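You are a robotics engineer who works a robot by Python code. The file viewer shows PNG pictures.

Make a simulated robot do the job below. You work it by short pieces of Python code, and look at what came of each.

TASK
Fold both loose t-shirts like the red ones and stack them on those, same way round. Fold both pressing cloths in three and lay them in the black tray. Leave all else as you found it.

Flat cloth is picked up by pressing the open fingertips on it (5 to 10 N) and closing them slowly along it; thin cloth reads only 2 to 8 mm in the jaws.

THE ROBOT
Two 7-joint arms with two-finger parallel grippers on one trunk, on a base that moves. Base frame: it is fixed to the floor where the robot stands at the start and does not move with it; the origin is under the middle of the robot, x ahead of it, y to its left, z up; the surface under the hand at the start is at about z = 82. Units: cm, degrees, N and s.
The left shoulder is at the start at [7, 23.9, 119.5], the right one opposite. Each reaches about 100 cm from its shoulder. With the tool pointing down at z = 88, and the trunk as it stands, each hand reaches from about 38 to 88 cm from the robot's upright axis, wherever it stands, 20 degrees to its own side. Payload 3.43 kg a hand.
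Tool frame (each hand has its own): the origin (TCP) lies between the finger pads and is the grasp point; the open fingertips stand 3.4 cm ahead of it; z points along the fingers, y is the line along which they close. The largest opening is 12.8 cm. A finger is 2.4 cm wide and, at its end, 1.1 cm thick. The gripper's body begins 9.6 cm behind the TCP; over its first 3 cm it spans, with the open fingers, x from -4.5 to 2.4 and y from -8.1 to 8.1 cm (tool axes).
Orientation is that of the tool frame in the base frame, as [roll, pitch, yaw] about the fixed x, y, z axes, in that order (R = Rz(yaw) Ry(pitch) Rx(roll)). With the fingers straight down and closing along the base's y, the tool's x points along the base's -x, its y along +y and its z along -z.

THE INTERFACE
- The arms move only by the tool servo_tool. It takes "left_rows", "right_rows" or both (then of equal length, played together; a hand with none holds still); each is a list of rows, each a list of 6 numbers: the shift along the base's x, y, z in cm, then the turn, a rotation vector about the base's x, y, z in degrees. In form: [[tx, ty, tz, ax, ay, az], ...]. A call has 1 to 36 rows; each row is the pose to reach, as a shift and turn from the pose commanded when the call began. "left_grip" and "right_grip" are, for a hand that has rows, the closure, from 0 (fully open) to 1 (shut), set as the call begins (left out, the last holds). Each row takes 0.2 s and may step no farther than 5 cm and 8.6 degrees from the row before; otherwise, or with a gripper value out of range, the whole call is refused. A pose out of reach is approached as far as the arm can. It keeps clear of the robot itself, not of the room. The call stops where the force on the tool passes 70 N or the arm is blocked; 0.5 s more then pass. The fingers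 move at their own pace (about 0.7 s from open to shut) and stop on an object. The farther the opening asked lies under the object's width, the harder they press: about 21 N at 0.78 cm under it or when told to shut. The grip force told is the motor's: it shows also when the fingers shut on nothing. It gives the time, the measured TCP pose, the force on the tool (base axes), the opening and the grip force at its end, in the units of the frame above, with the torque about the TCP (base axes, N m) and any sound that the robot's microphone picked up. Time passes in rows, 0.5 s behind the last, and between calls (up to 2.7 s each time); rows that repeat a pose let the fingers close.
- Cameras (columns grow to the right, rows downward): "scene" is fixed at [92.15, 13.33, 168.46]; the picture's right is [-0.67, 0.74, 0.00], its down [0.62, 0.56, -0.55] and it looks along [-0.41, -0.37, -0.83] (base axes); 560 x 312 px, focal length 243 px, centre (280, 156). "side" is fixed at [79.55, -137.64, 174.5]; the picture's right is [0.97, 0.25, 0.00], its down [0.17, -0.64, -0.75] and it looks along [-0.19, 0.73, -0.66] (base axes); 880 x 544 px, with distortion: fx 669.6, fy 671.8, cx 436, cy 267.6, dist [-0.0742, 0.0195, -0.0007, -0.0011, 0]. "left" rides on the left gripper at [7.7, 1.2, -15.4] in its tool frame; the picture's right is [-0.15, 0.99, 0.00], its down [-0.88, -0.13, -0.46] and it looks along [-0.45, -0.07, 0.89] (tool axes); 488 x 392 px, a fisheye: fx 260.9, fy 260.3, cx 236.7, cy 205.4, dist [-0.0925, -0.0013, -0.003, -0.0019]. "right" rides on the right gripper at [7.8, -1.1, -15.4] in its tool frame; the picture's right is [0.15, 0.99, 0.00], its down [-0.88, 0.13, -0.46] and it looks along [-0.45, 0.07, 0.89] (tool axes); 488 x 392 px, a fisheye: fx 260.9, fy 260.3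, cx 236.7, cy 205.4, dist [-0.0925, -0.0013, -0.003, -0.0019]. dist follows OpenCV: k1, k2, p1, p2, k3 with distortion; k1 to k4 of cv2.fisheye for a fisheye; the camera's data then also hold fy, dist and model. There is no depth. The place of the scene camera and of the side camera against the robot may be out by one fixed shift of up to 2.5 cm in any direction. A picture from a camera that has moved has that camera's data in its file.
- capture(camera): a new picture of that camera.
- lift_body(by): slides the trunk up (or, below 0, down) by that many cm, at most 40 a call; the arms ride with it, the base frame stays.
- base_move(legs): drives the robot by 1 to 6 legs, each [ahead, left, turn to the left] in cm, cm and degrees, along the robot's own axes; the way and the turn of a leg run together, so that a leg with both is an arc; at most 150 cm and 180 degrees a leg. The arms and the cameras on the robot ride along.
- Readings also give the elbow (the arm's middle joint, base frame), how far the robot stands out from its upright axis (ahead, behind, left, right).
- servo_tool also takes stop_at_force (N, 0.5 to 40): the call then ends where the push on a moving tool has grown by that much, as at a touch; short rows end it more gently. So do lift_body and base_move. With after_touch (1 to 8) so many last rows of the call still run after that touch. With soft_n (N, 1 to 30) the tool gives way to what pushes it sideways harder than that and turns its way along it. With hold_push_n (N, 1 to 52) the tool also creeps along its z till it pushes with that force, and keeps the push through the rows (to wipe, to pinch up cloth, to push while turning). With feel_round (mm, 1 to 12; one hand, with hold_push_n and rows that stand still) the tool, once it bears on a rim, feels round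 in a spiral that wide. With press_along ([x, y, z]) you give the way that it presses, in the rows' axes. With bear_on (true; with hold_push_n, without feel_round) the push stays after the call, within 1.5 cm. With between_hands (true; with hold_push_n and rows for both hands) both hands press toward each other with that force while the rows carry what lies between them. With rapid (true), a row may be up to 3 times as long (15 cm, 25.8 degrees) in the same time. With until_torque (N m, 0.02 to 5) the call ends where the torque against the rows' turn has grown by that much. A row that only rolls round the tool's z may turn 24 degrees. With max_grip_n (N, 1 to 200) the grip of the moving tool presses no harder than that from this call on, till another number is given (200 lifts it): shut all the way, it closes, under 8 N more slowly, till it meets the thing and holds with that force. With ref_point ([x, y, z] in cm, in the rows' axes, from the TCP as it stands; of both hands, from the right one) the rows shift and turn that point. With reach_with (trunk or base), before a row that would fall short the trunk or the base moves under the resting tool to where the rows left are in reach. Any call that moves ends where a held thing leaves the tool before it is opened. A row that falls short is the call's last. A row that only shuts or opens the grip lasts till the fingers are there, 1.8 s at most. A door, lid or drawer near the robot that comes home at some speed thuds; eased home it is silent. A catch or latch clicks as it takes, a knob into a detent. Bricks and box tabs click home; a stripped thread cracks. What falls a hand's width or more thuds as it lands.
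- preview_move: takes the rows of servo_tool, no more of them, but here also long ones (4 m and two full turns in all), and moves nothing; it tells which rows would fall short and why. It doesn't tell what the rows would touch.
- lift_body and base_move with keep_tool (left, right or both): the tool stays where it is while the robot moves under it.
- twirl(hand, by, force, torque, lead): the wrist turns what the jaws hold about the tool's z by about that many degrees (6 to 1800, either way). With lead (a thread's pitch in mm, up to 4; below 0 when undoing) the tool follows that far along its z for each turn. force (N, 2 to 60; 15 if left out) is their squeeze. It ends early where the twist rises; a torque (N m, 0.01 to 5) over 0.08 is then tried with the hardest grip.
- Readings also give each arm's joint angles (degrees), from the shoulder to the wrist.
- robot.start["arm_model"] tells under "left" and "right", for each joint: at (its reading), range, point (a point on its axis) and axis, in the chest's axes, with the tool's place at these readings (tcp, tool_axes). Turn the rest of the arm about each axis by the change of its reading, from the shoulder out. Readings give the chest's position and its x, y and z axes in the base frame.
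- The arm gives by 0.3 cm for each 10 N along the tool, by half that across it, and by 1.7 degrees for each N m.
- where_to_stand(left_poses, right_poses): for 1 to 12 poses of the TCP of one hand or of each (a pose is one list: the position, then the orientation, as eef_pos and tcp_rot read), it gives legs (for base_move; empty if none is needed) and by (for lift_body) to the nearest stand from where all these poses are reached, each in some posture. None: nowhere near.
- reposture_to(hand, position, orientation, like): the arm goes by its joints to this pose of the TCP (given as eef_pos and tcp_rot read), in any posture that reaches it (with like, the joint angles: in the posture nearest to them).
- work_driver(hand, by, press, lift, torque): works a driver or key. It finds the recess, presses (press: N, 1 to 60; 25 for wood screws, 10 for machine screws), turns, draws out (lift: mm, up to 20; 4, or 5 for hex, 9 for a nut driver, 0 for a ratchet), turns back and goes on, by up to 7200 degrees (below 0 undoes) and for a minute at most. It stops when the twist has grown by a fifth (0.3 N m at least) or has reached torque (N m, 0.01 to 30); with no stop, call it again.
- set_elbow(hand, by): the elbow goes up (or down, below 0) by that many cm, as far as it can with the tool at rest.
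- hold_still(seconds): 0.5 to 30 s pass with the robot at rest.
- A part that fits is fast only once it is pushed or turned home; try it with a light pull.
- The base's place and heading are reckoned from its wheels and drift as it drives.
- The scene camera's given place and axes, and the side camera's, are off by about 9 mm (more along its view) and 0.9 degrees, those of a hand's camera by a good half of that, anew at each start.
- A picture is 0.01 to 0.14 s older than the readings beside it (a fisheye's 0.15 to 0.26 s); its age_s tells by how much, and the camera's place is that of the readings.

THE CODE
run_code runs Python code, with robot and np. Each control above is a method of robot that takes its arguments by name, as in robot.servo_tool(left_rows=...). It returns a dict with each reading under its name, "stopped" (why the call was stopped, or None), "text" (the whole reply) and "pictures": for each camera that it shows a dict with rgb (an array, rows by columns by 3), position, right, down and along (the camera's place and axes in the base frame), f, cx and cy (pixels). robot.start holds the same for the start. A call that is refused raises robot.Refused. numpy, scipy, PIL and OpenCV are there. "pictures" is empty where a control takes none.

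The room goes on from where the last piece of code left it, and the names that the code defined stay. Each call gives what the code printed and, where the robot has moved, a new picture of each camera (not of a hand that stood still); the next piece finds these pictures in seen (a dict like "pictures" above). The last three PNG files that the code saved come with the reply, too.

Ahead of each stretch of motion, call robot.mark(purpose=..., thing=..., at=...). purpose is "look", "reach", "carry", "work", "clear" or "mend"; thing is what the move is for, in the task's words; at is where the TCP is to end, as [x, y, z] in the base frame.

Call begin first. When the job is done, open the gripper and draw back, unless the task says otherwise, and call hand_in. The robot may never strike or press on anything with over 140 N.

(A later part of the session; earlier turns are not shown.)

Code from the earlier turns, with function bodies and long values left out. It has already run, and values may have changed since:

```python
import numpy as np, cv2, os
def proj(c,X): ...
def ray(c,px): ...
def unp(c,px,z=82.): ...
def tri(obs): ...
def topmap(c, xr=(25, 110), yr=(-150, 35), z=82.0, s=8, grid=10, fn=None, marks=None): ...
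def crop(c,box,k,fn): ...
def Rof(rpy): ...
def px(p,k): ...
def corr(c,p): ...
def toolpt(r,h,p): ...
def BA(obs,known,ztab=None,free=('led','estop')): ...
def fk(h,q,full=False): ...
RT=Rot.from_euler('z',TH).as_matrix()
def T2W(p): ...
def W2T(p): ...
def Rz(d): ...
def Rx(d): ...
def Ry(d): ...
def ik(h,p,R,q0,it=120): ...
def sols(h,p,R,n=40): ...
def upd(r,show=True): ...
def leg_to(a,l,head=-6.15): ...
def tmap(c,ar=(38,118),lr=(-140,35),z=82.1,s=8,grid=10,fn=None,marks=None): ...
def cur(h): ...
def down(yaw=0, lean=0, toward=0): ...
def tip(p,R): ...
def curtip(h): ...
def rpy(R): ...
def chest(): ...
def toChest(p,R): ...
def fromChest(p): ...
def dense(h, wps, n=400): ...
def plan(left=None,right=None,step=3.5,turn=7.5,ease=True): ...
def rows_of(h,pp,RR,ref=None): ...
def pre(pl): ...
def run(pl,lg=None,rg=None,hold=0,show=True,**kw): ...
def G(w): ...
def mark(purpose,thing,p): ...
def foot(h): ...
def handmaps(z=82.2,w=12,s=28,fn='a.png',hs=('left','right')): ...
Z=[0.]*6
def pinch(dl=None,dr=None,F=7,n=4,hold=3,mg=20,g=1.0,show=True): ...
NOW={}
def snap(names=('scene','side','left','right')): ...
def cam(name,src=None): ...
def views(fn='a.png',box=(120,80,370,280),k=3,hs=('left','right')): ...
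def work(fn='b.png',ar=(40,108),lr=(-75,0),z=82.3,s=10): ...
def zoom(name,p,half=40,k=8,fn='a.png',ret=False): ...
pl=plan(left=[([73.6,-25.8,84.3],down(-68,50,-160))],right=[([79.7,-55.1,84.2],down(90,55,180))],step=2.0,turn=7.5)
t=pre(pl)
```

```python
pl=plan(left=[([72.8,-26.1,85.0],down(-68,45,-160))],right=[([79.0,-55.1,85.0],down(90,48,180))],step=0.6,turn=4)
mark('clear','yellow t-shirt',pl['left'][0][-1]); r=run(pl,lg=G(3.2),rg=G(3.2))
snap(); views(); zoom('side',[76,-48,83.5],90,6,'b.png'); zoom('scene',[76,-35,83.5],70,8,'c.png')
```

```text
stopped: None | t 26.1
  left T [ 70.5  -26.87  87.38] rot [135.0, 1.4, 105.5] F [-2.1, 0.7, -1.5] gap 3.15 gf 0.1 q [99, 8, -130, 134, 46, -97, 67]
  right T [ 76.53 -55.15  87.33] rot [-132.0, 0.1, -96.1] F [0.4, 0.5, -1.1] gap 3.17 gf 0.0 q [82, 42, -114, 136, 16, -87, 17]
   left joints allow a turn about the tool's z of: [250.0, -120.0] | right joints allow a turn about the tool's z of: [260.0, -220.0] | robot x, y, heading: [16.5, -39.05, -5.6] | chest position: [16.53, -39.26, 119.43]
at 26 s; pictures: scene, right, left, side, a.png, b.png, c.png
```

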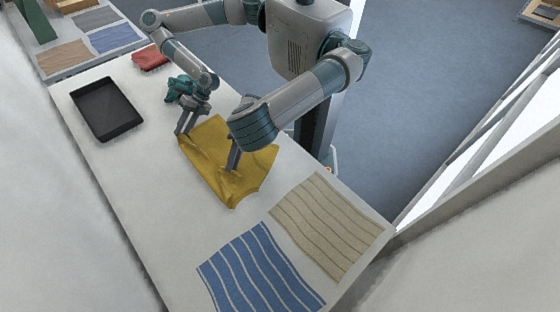

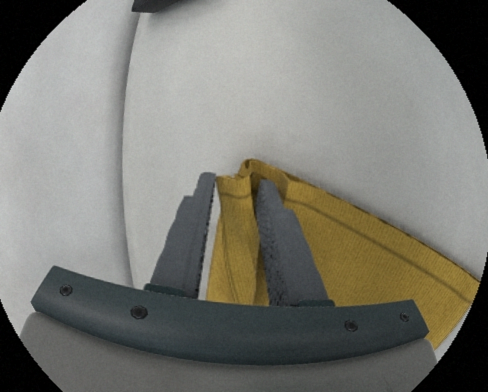

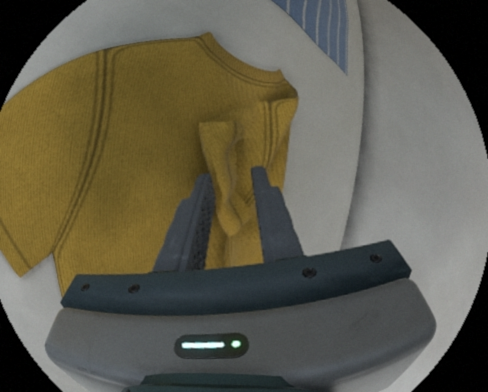

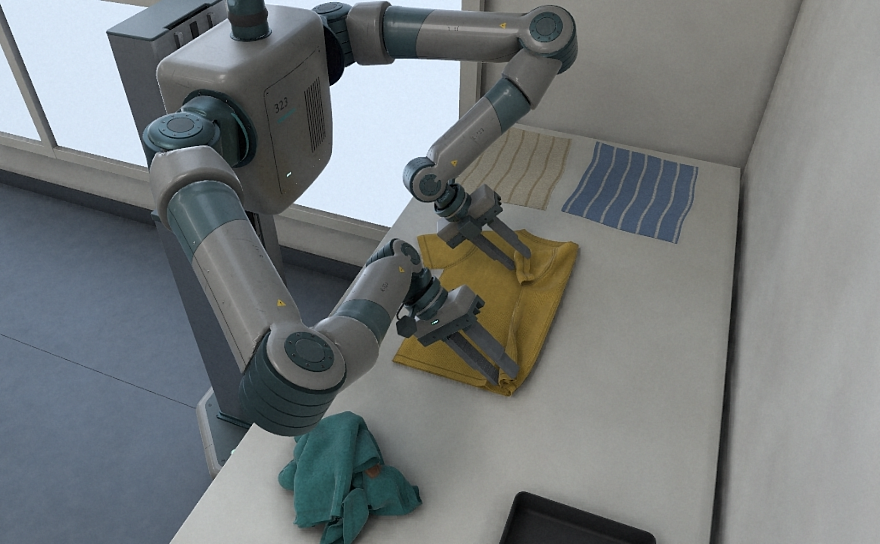

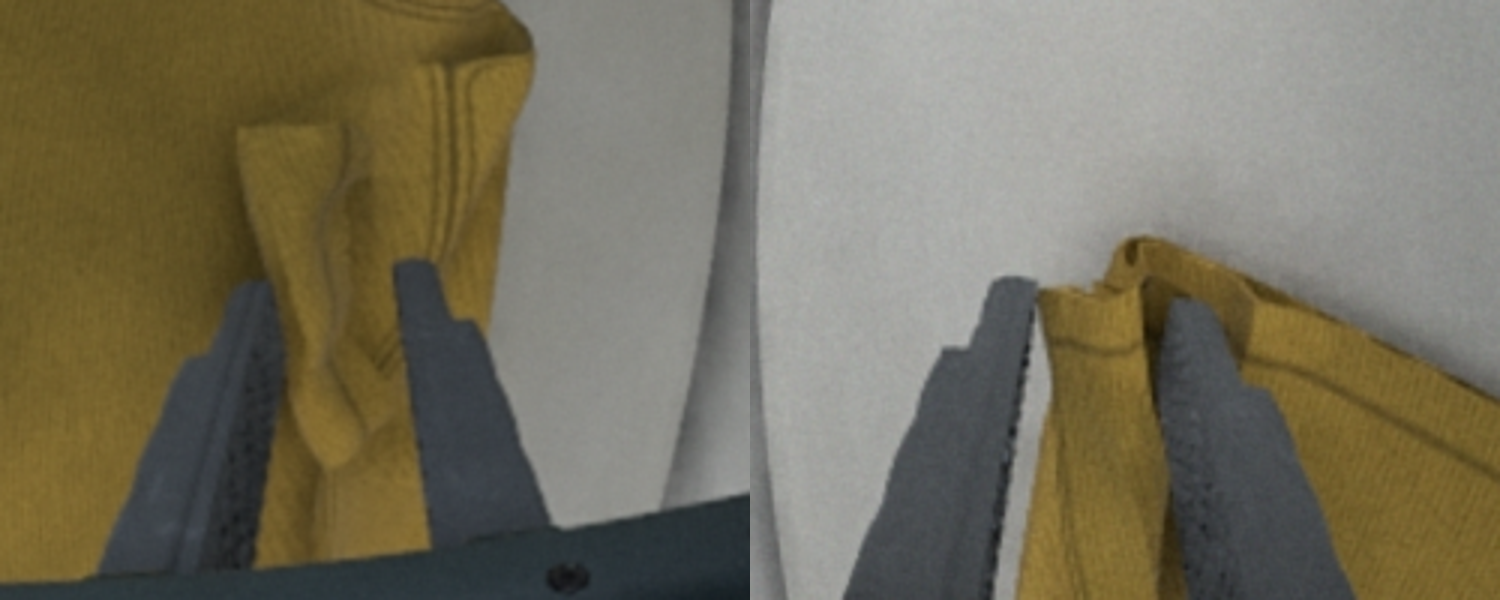

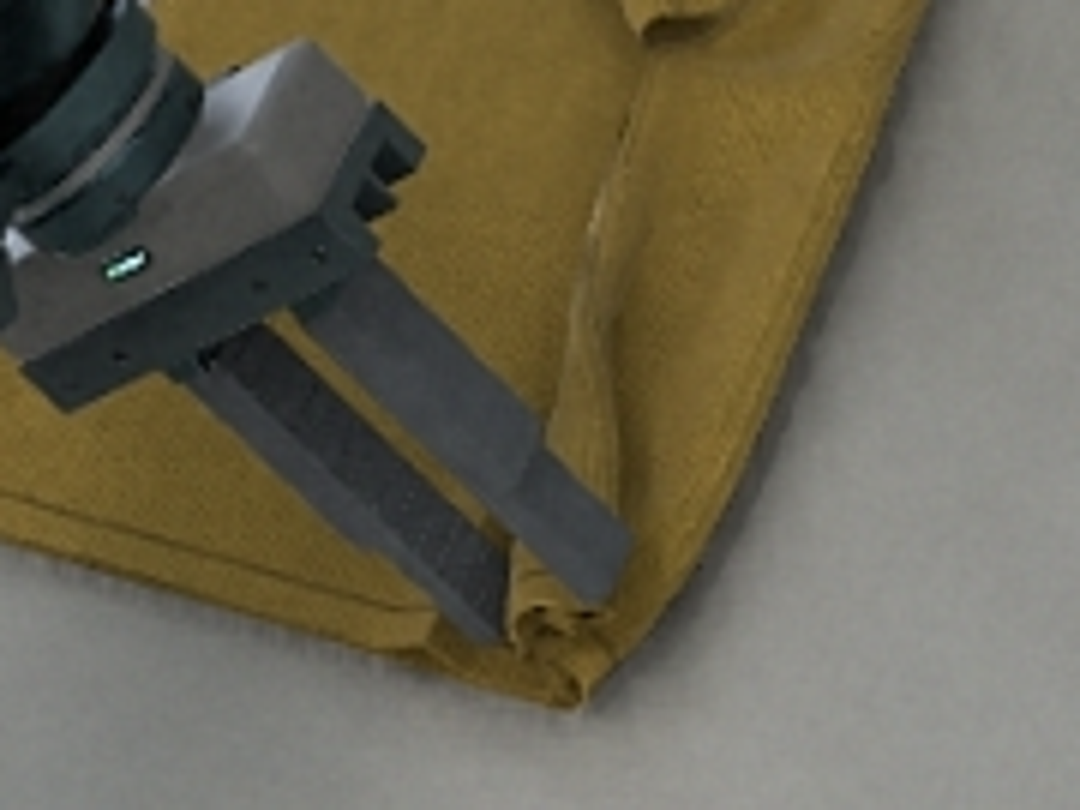

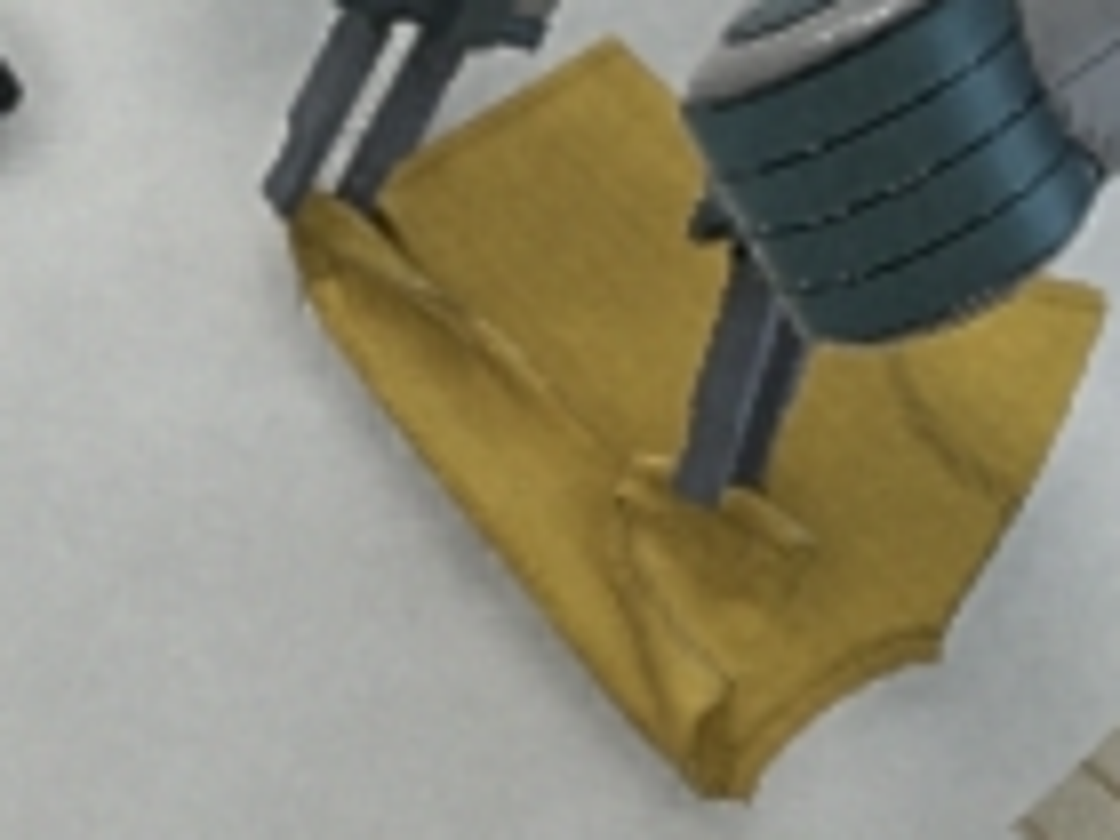

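```python
pl=plan(left=[([70.5,-26.9,84.5],down(-68,22,-160)),([66,-28.3,84.0],down(-68,0,-160)),([61,-28,90],down(-62))],
        right=[([77,-55.1,84.5],down(90,24,180)),([71.5,-55.1,83.8],down(90,0,180)),([66,-55.1,89],down(90))],step=2.2,turn=7.5)
t=pre(pl)
if 'short' not in t:
    mark('work','yellow t-shirt',pl['left'][0][-1]); r=run(pl)
    snap(); work('a.png'); zoom('side',[76,-42,83.5],110,5,'b.png'); handmaps(fn='c.png',w=22,s=16,z=82.5)
```

```text
rows 12 | every row is in reach
stopped: None | t 29.0
  left T [ 61.03 -27.97  93.4 ] rot [179.7, -0.1, 112.0] F [0.6, 0.1, -0.3] gap 3.15 gf 0.0 q [107, 26, -113, 134, 90, -69, 43]
  right T [ 66.03 -54.99  92.42] rot [179.9, 0.0, -96.0] F [0.5, 0.8, -0.9] gap 3.17 gf 0.0 q [97, 43, -105, 131, 87, -79, -3]
   left joints allow a turn about the tool's z of: [210.0, -130.0] | right joints allow a turn about the tool's z of: [170.0, -170.0] | robot x, y, heading: [16.5, -39.06, -5.6] | chest position: [16.54, -39.2, 119.49]
at 29 s; pictures: scene, right, left, side, a.png, b.png, c.png
```

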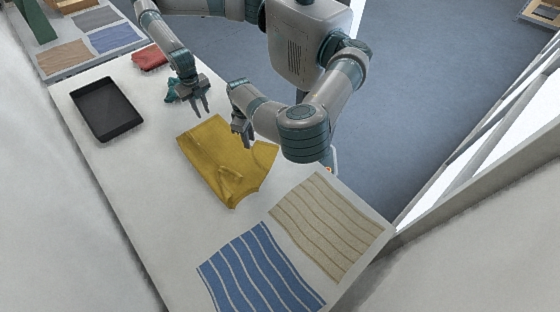

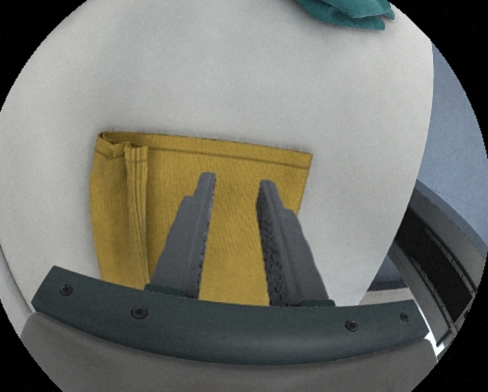

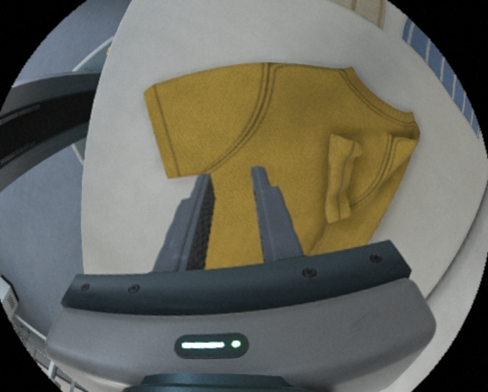

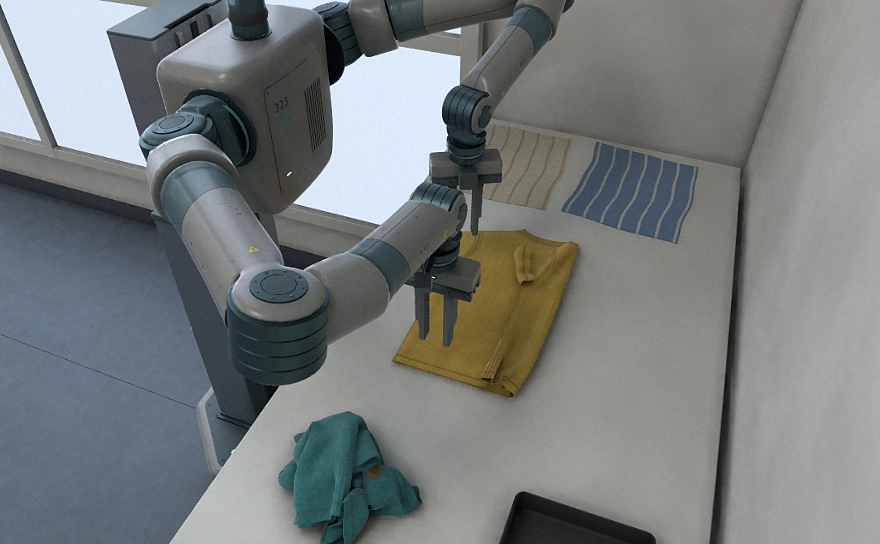

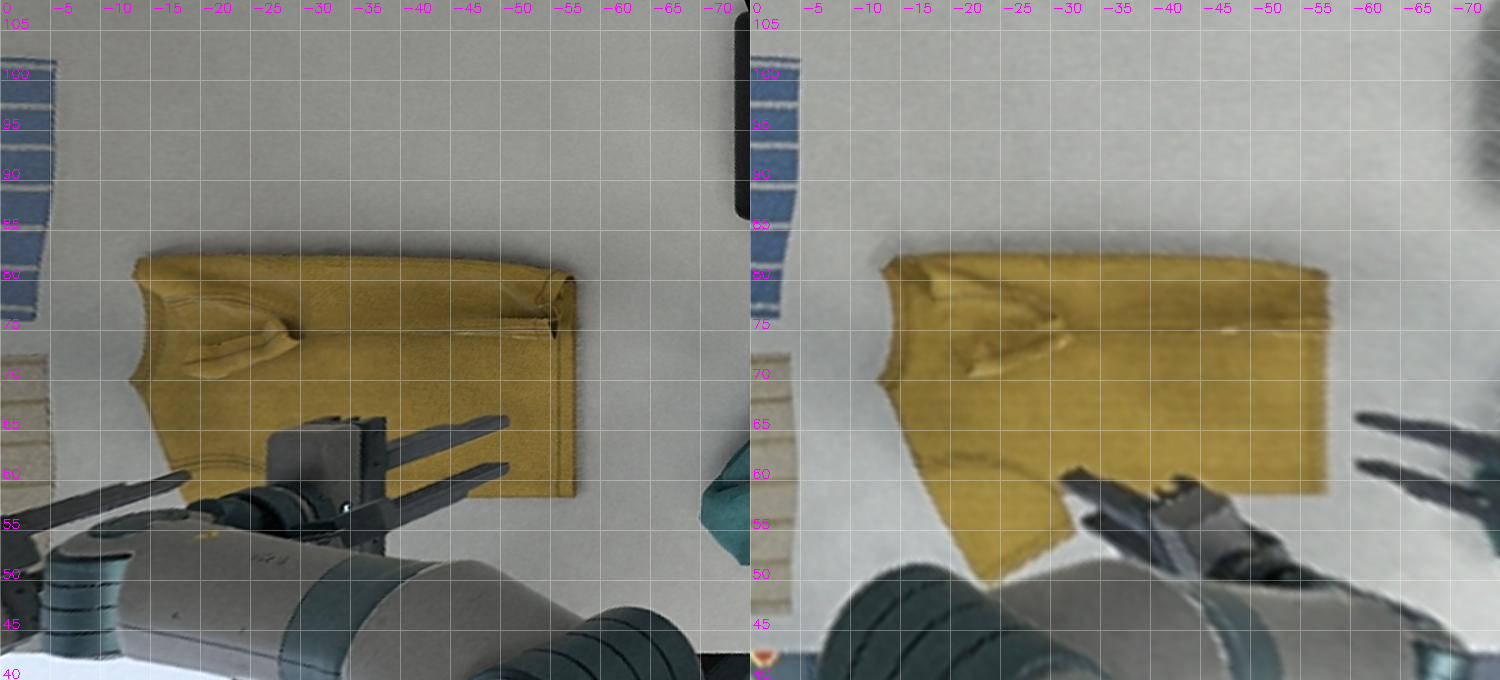

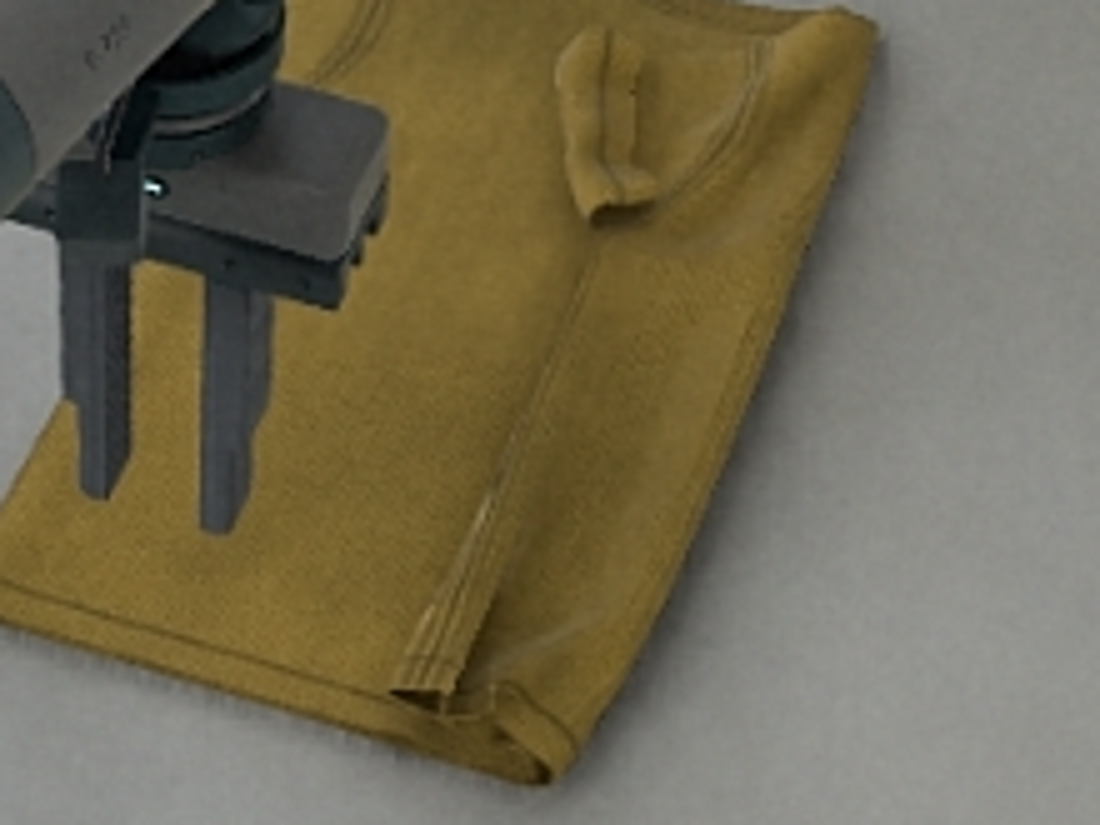

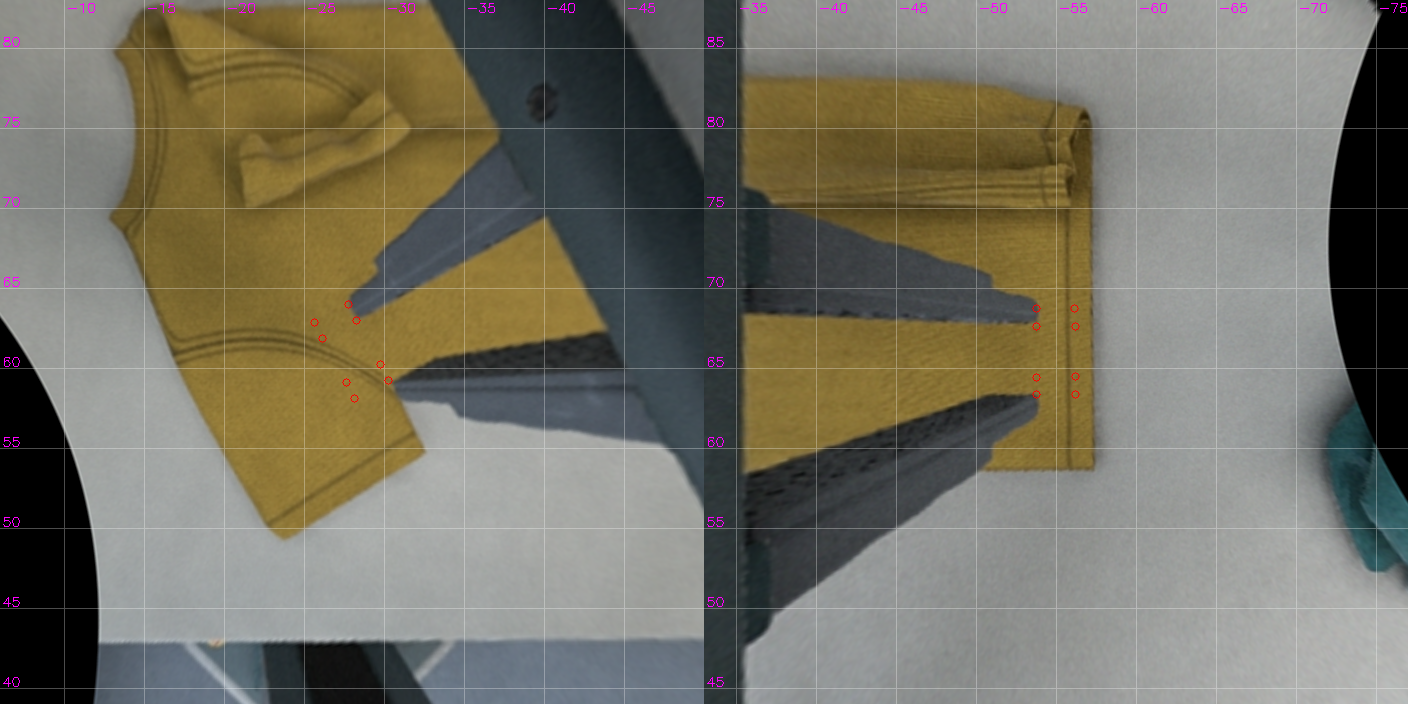

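```python
pl=plan(left=[([75,-25.3,87.5],down(-70)),([77.8,-24.8,83.5],down(-72)),([73,-26.2,83.15],down(-72)),([66,-28.2,83.05],down(-70)),([58,-27.5,87],down(-60))],
        right=[([76.5,-54,87.5],down(90)),([79,-53.8,83.9],down(90)),([75.5,-53.8,83.2],down(90)),([70,-53.8,83.0],down(90)),([63,-55,86.5],down(90))],step=2.6,turn=7.5)
t=pre(pl)
if 'short' not in t:
    mark('mend','yellow t-shirt',pl['left'][0][-1]); r=run(pl,lg=G(0.3),rg=G(0.3))
    snap(); work('a.png'); zoom('side',[76,-42,83.5],110,5,'b.png'); handmaps(fn='c.png',w=22,s=16,z=82.4)
```

```text
rows 17 | every row is in reach
stopped: None | t 32.9
  left T [ 58.   -27.48  90.4 ] rot [180.0, 0.0, 113.8] F [0.6, -0.2, -0.1] gap 0.3 gf 0.0 q [102, 25, -115, 139, 83, -69, 52]
  right T [ 63.   -54.99  89.85] rot [-180.0, -0.1, -96.1] F [-0.4, 0.8, 0.1] gap 0.2 gf 0.0 q [95, 43, -108, 135, 82, -78, 3]
   left joints allow a turn about the tool's z of: [220.0, -120.0] | right joints allow a turn about the tool's z of: [170.0, -170.0] | robot x, y, heading: [16.5, -39.06, -5.6] | chest position: [16.54, -39.19, 119.4]
at 33 s; pictures: scene, right, left, side, a.png, b.png, c.png
```

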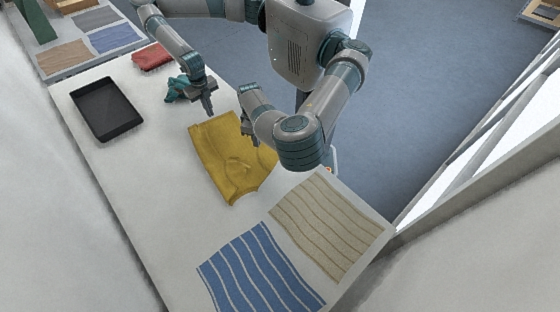

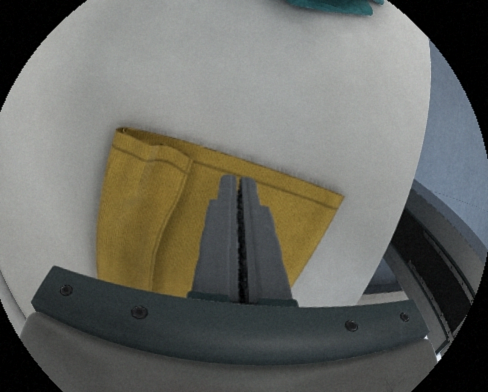

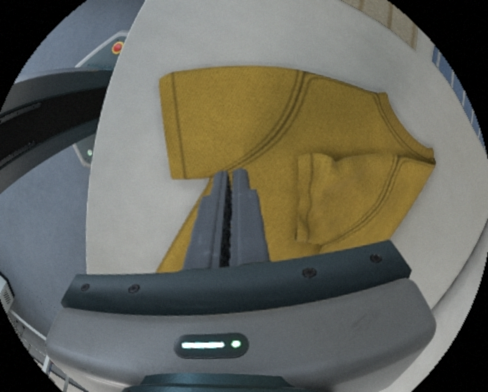

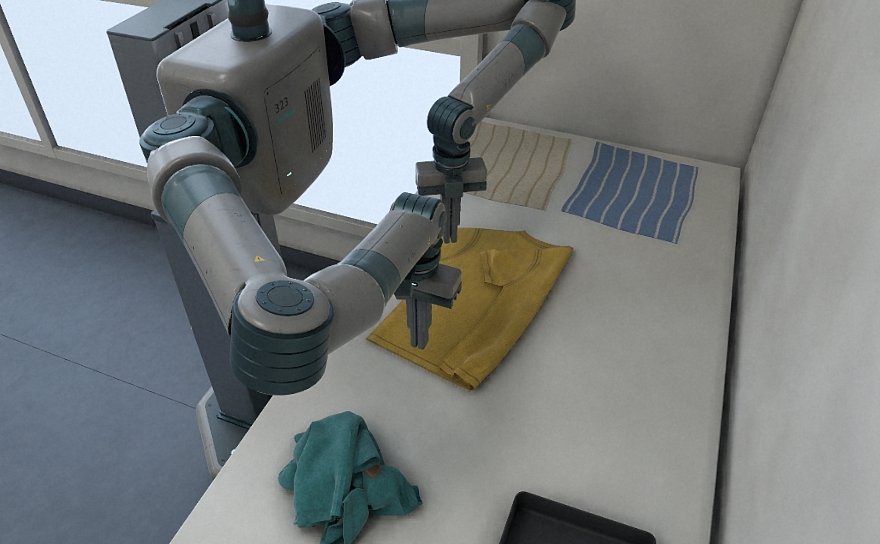

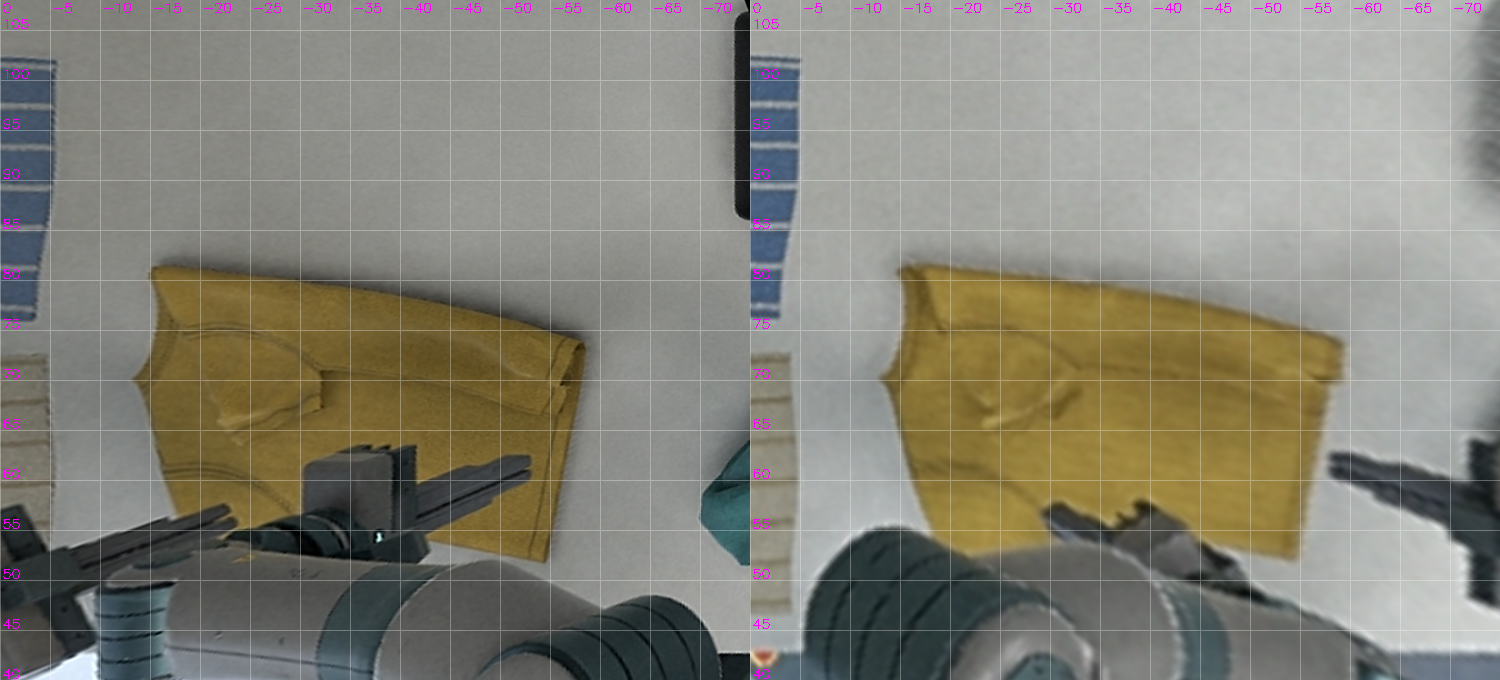

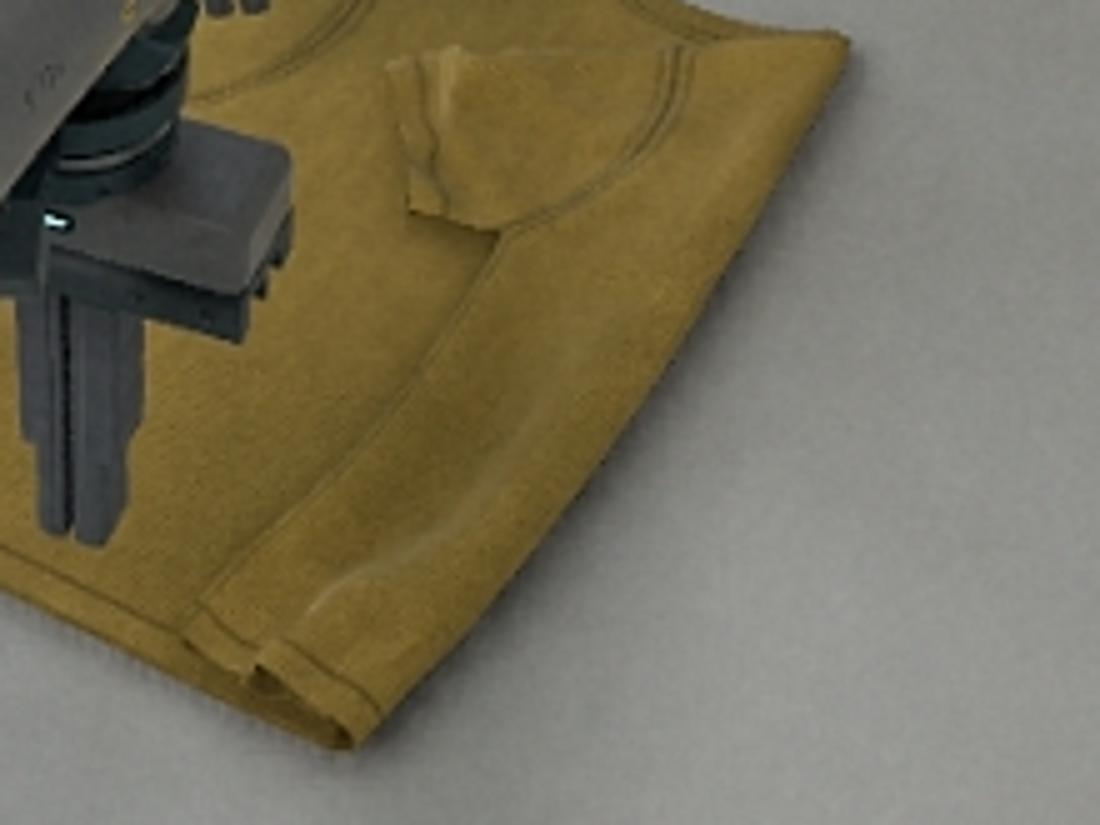

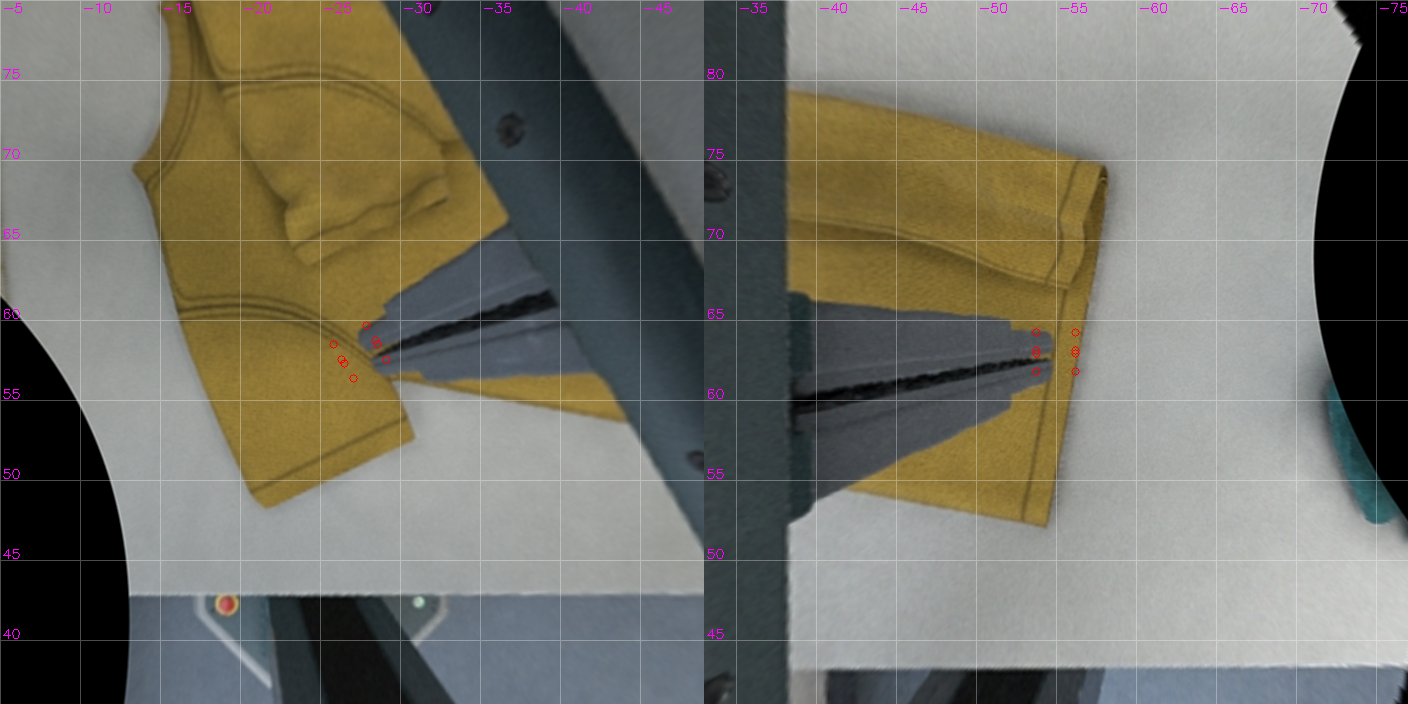

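```python
pl=plan(left=[([59,-31.5,85.5],down(-20)),([59,-32,83.1],down(-10))],
        right=[([72,-42,87.5],down(145)),([73.3,-34.5,84.0],down(170))],step=3.5,turn=8.2)
t=pre(pl)
if 'short' not in t:
    mark('mend','yellow t-shirt',pl['right'][0][-1]); r=run(pl,lg=G(7),rg=G(10))
    snap(); handmaps(fn='c.png',w=22,s=16,z=82.5)
```

```text
rows 11 | every row is in reach
stopped: None | t 36.6
  left T [ 58.99 -31.97  86.49] rot [-179.8, -0.1, 163.7] F [0.9, -0.3, 0.0] gap 7.02 gf 0.1 q [96, 19, -113, 132, 79, -70, 104]
  right T [ 73.27 -34.58  87.34] rot [-179.9, 0.2, -16.4] F [1.0, 0.3, -0.1] gap 9.95 gf 0.1 q [92, 13, -105, 103, 88, -75, -79]
   left joints allow a turn about the tool's z of: [280.0, -70.0] | right joints allow a turn about the tool's z of: [250.0, -90.0] | robot x, y, heading: [16.5, -39.06, -5.6] | chest position: [16.6, -39.12, 119.3]
at 37 s; pictures: scene, right, left, side, c.png
```

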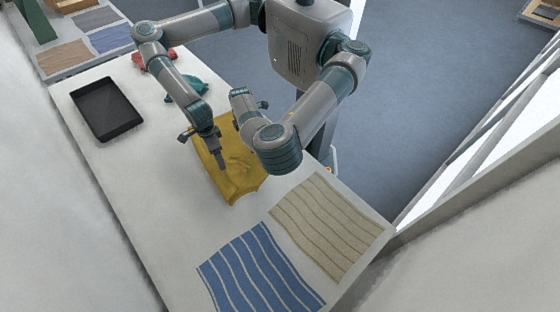

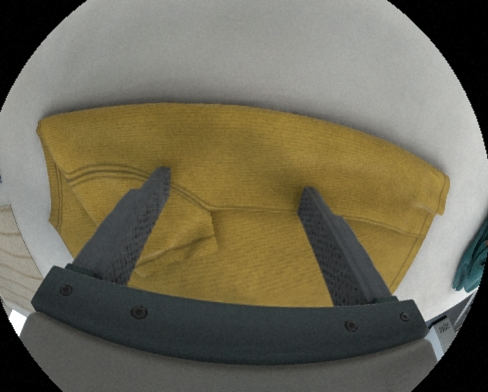

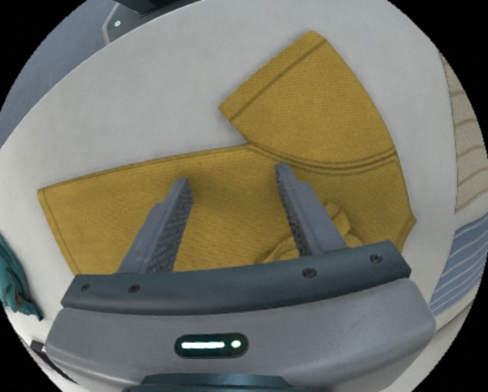

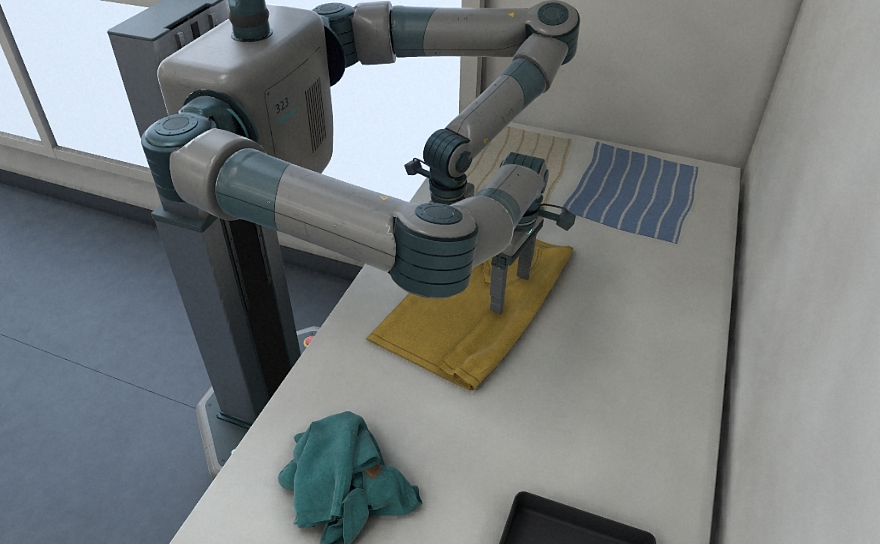

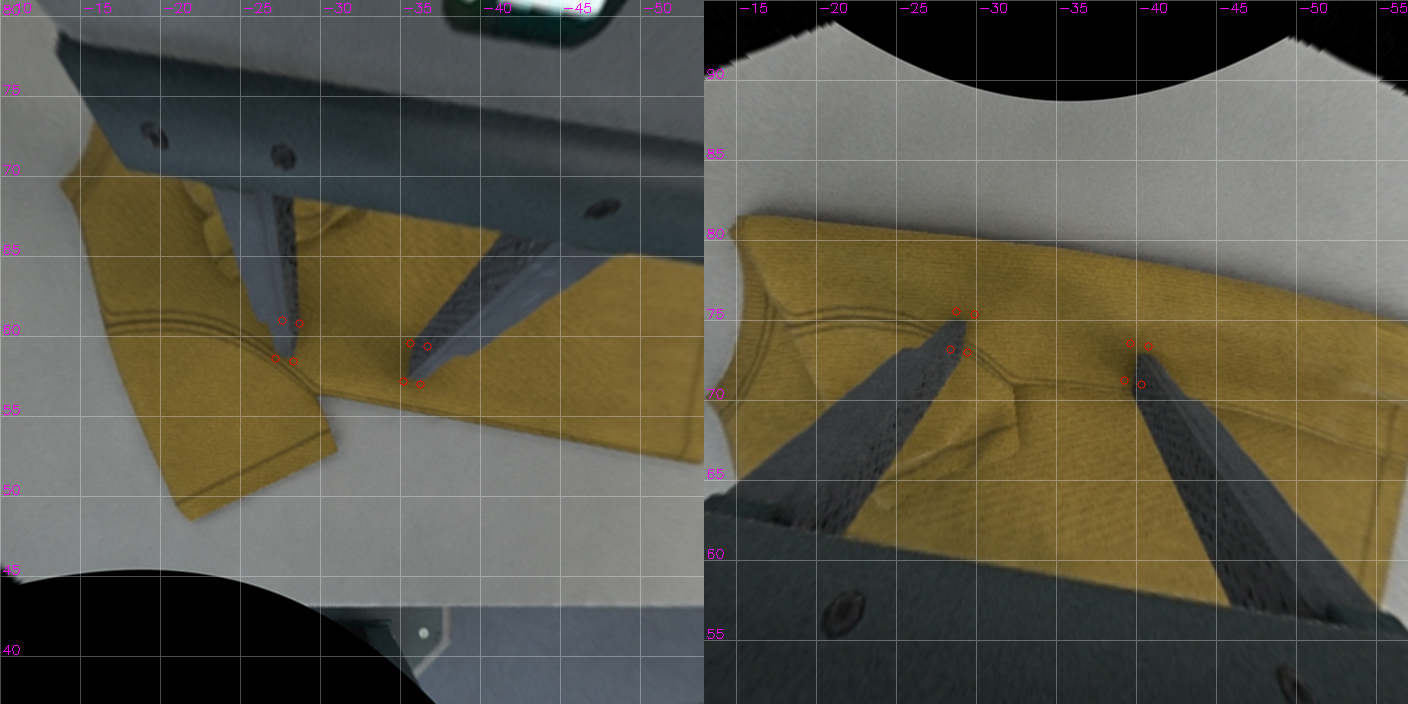

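```python
n_=np.array([0.985,-0.171,0]); d=RT@n_*4.0
rr=[Z]*8+[[float(v) for v in np.r_[d*(i+1)/6,0,0,0]] for i in range(6)]
mark('mend','yellow t-shirt',cur('right')[0]+n_*4-[0,0,1.2])
r=upd(robot.servo_tool(left_rows=[Z]*14,right_rows=rr,hold_push_n=4))
snap(); handmaps(fn='c.png',w=26,s=14,z=82.5); zoom('side',[72,-42,83.5],110,5,'b.png')
```

```text
stopped: None | t 39.9
  left T [ 59.02 -31.99  85.64] rot [-179.8, 0.1, 163.7] F [1.1, 0.4, 4.2] gap 7.02 gf 0.4 q [94, 19, -114, 132, 78, -70, 104]
  right T [ 77.1  -35.17  86.1 ] rot [-179.9, 0.5, -16.5] F [-2.2, 1.4, 3.8] gap 9.95 gf 0.1 q [90, 13, -105, 96, 89, -75, -86]
   left joints allow a turn about the tool's z of: [290.0, -70.0] | right joints allow a turn about the tool's z of: [260.0, -80.0] | robot x, y, heading: [16.5, -39.06, -5.6] | chest position: [16.53, -39.11, 119.3]
at 40 s; pictures: scene, right, left, side, c.png, b.png
```

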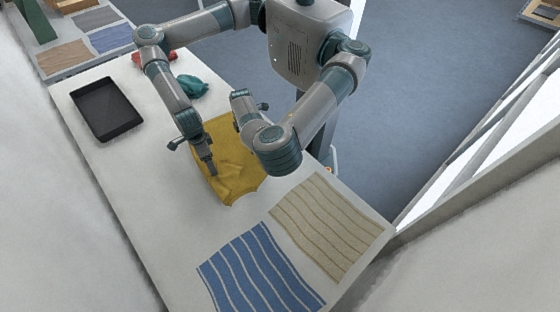

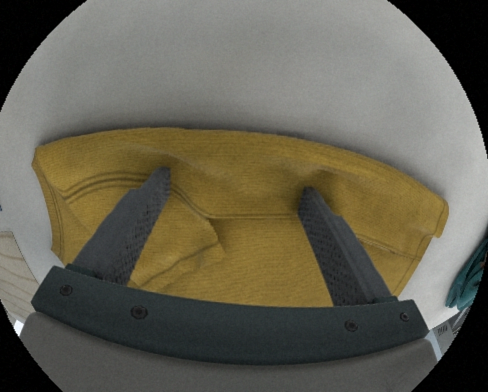

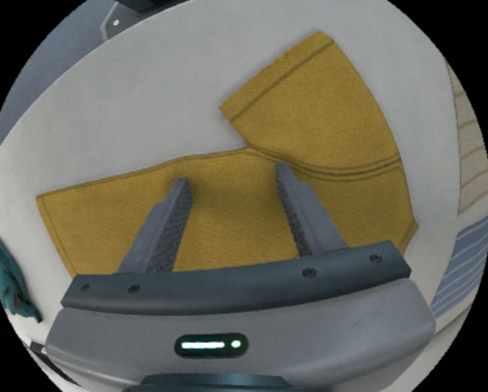

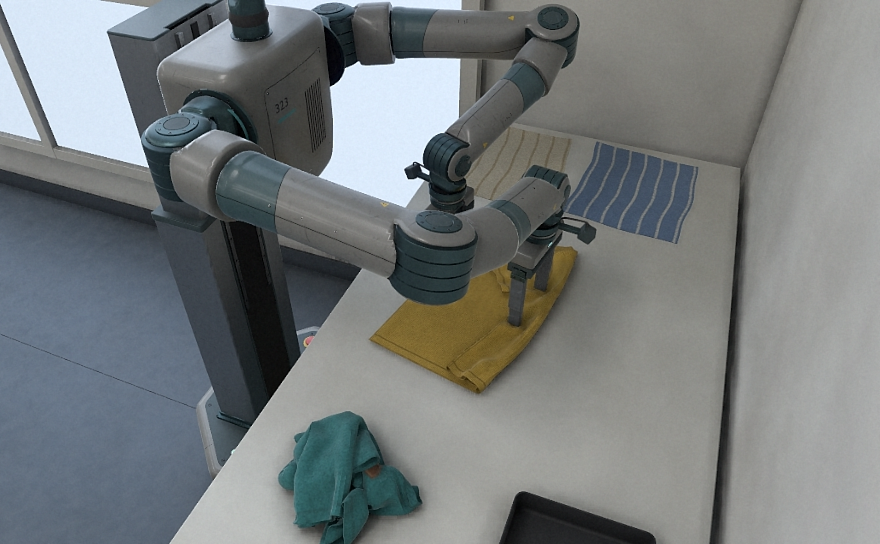

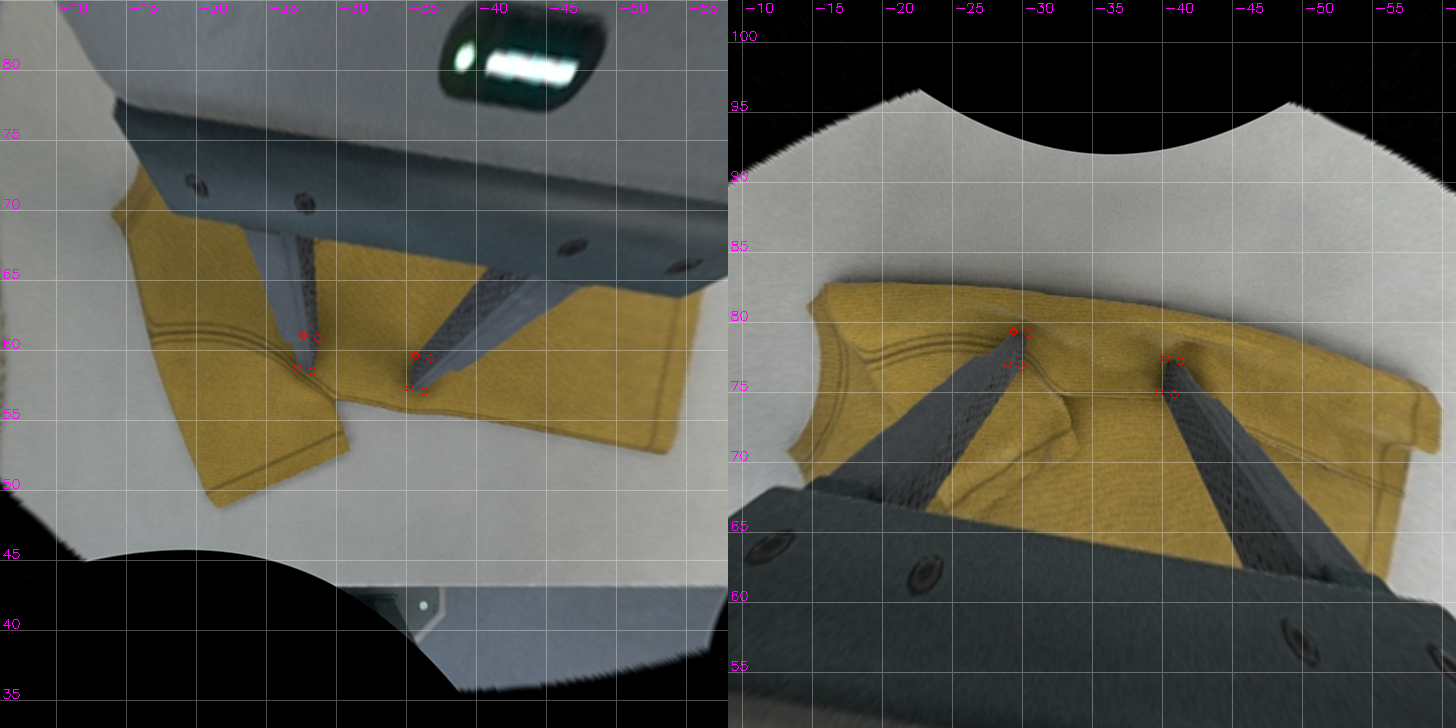

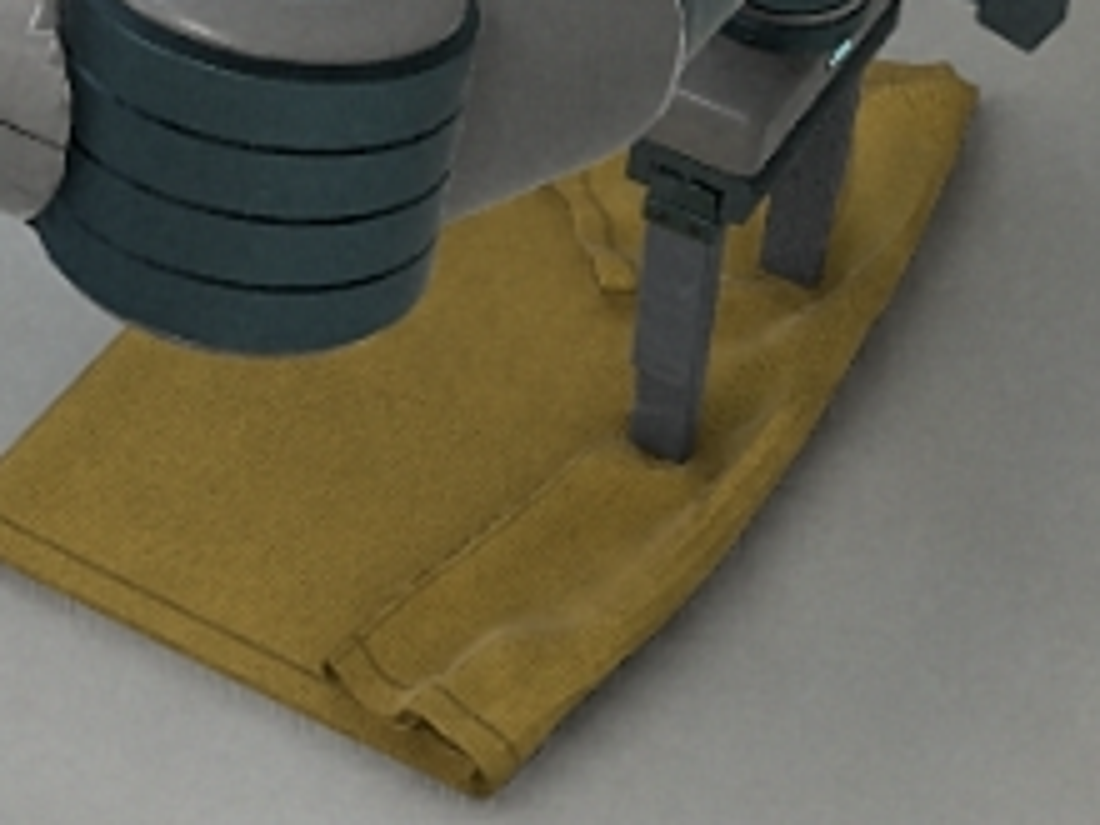

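```python
pl=plan(left=[([58.5,-31.5,85],down(-14)),([53.5,-26.3,86],down(-55)),([52.5,-25.4,83.4],down(-66))],
        right=[([77,-36,86],down(166)),([60,-51,87],down(100)),([54.7,-52.4,83.6],down(80))],step=4,turn=8.2)
t=pre(pl)
if 'short' not in t:
    mark('reach','yellow t-shirt',pl['left'][0][-1])
    # the jaws keep their width for the first row, while the tips leave the cloth
    a={h:(pl[h][0][:1],pl[h][1][:1]) for h in pl}
    print(pl['left'][0][:3].round(1),pl['right'][0][:3].round(1))
```

```text
rows 13 | left hand would fall short: row 9, 10, 11, 12, 13, 14 (row 9: joint 4 at its end (1 is at the shoulder); short by 0.5 cm and 2.0 degrees; the last pose is in reach with the trunk moved by 5.0 cm; with reach_with the robot looks for a place from which the rows are in reach)
right hand would fall short: row 12, 13, 14 (row 12: joint 4 at its end (1 is at the shoulder); short by 1.8 cm and 5.0 degrees; the last pose is in reach with the trunk moved by 5.0 cm; with reach_with the robot looks for a place from which the rows are in reach)
at 40 s; pictures: scene, side
```

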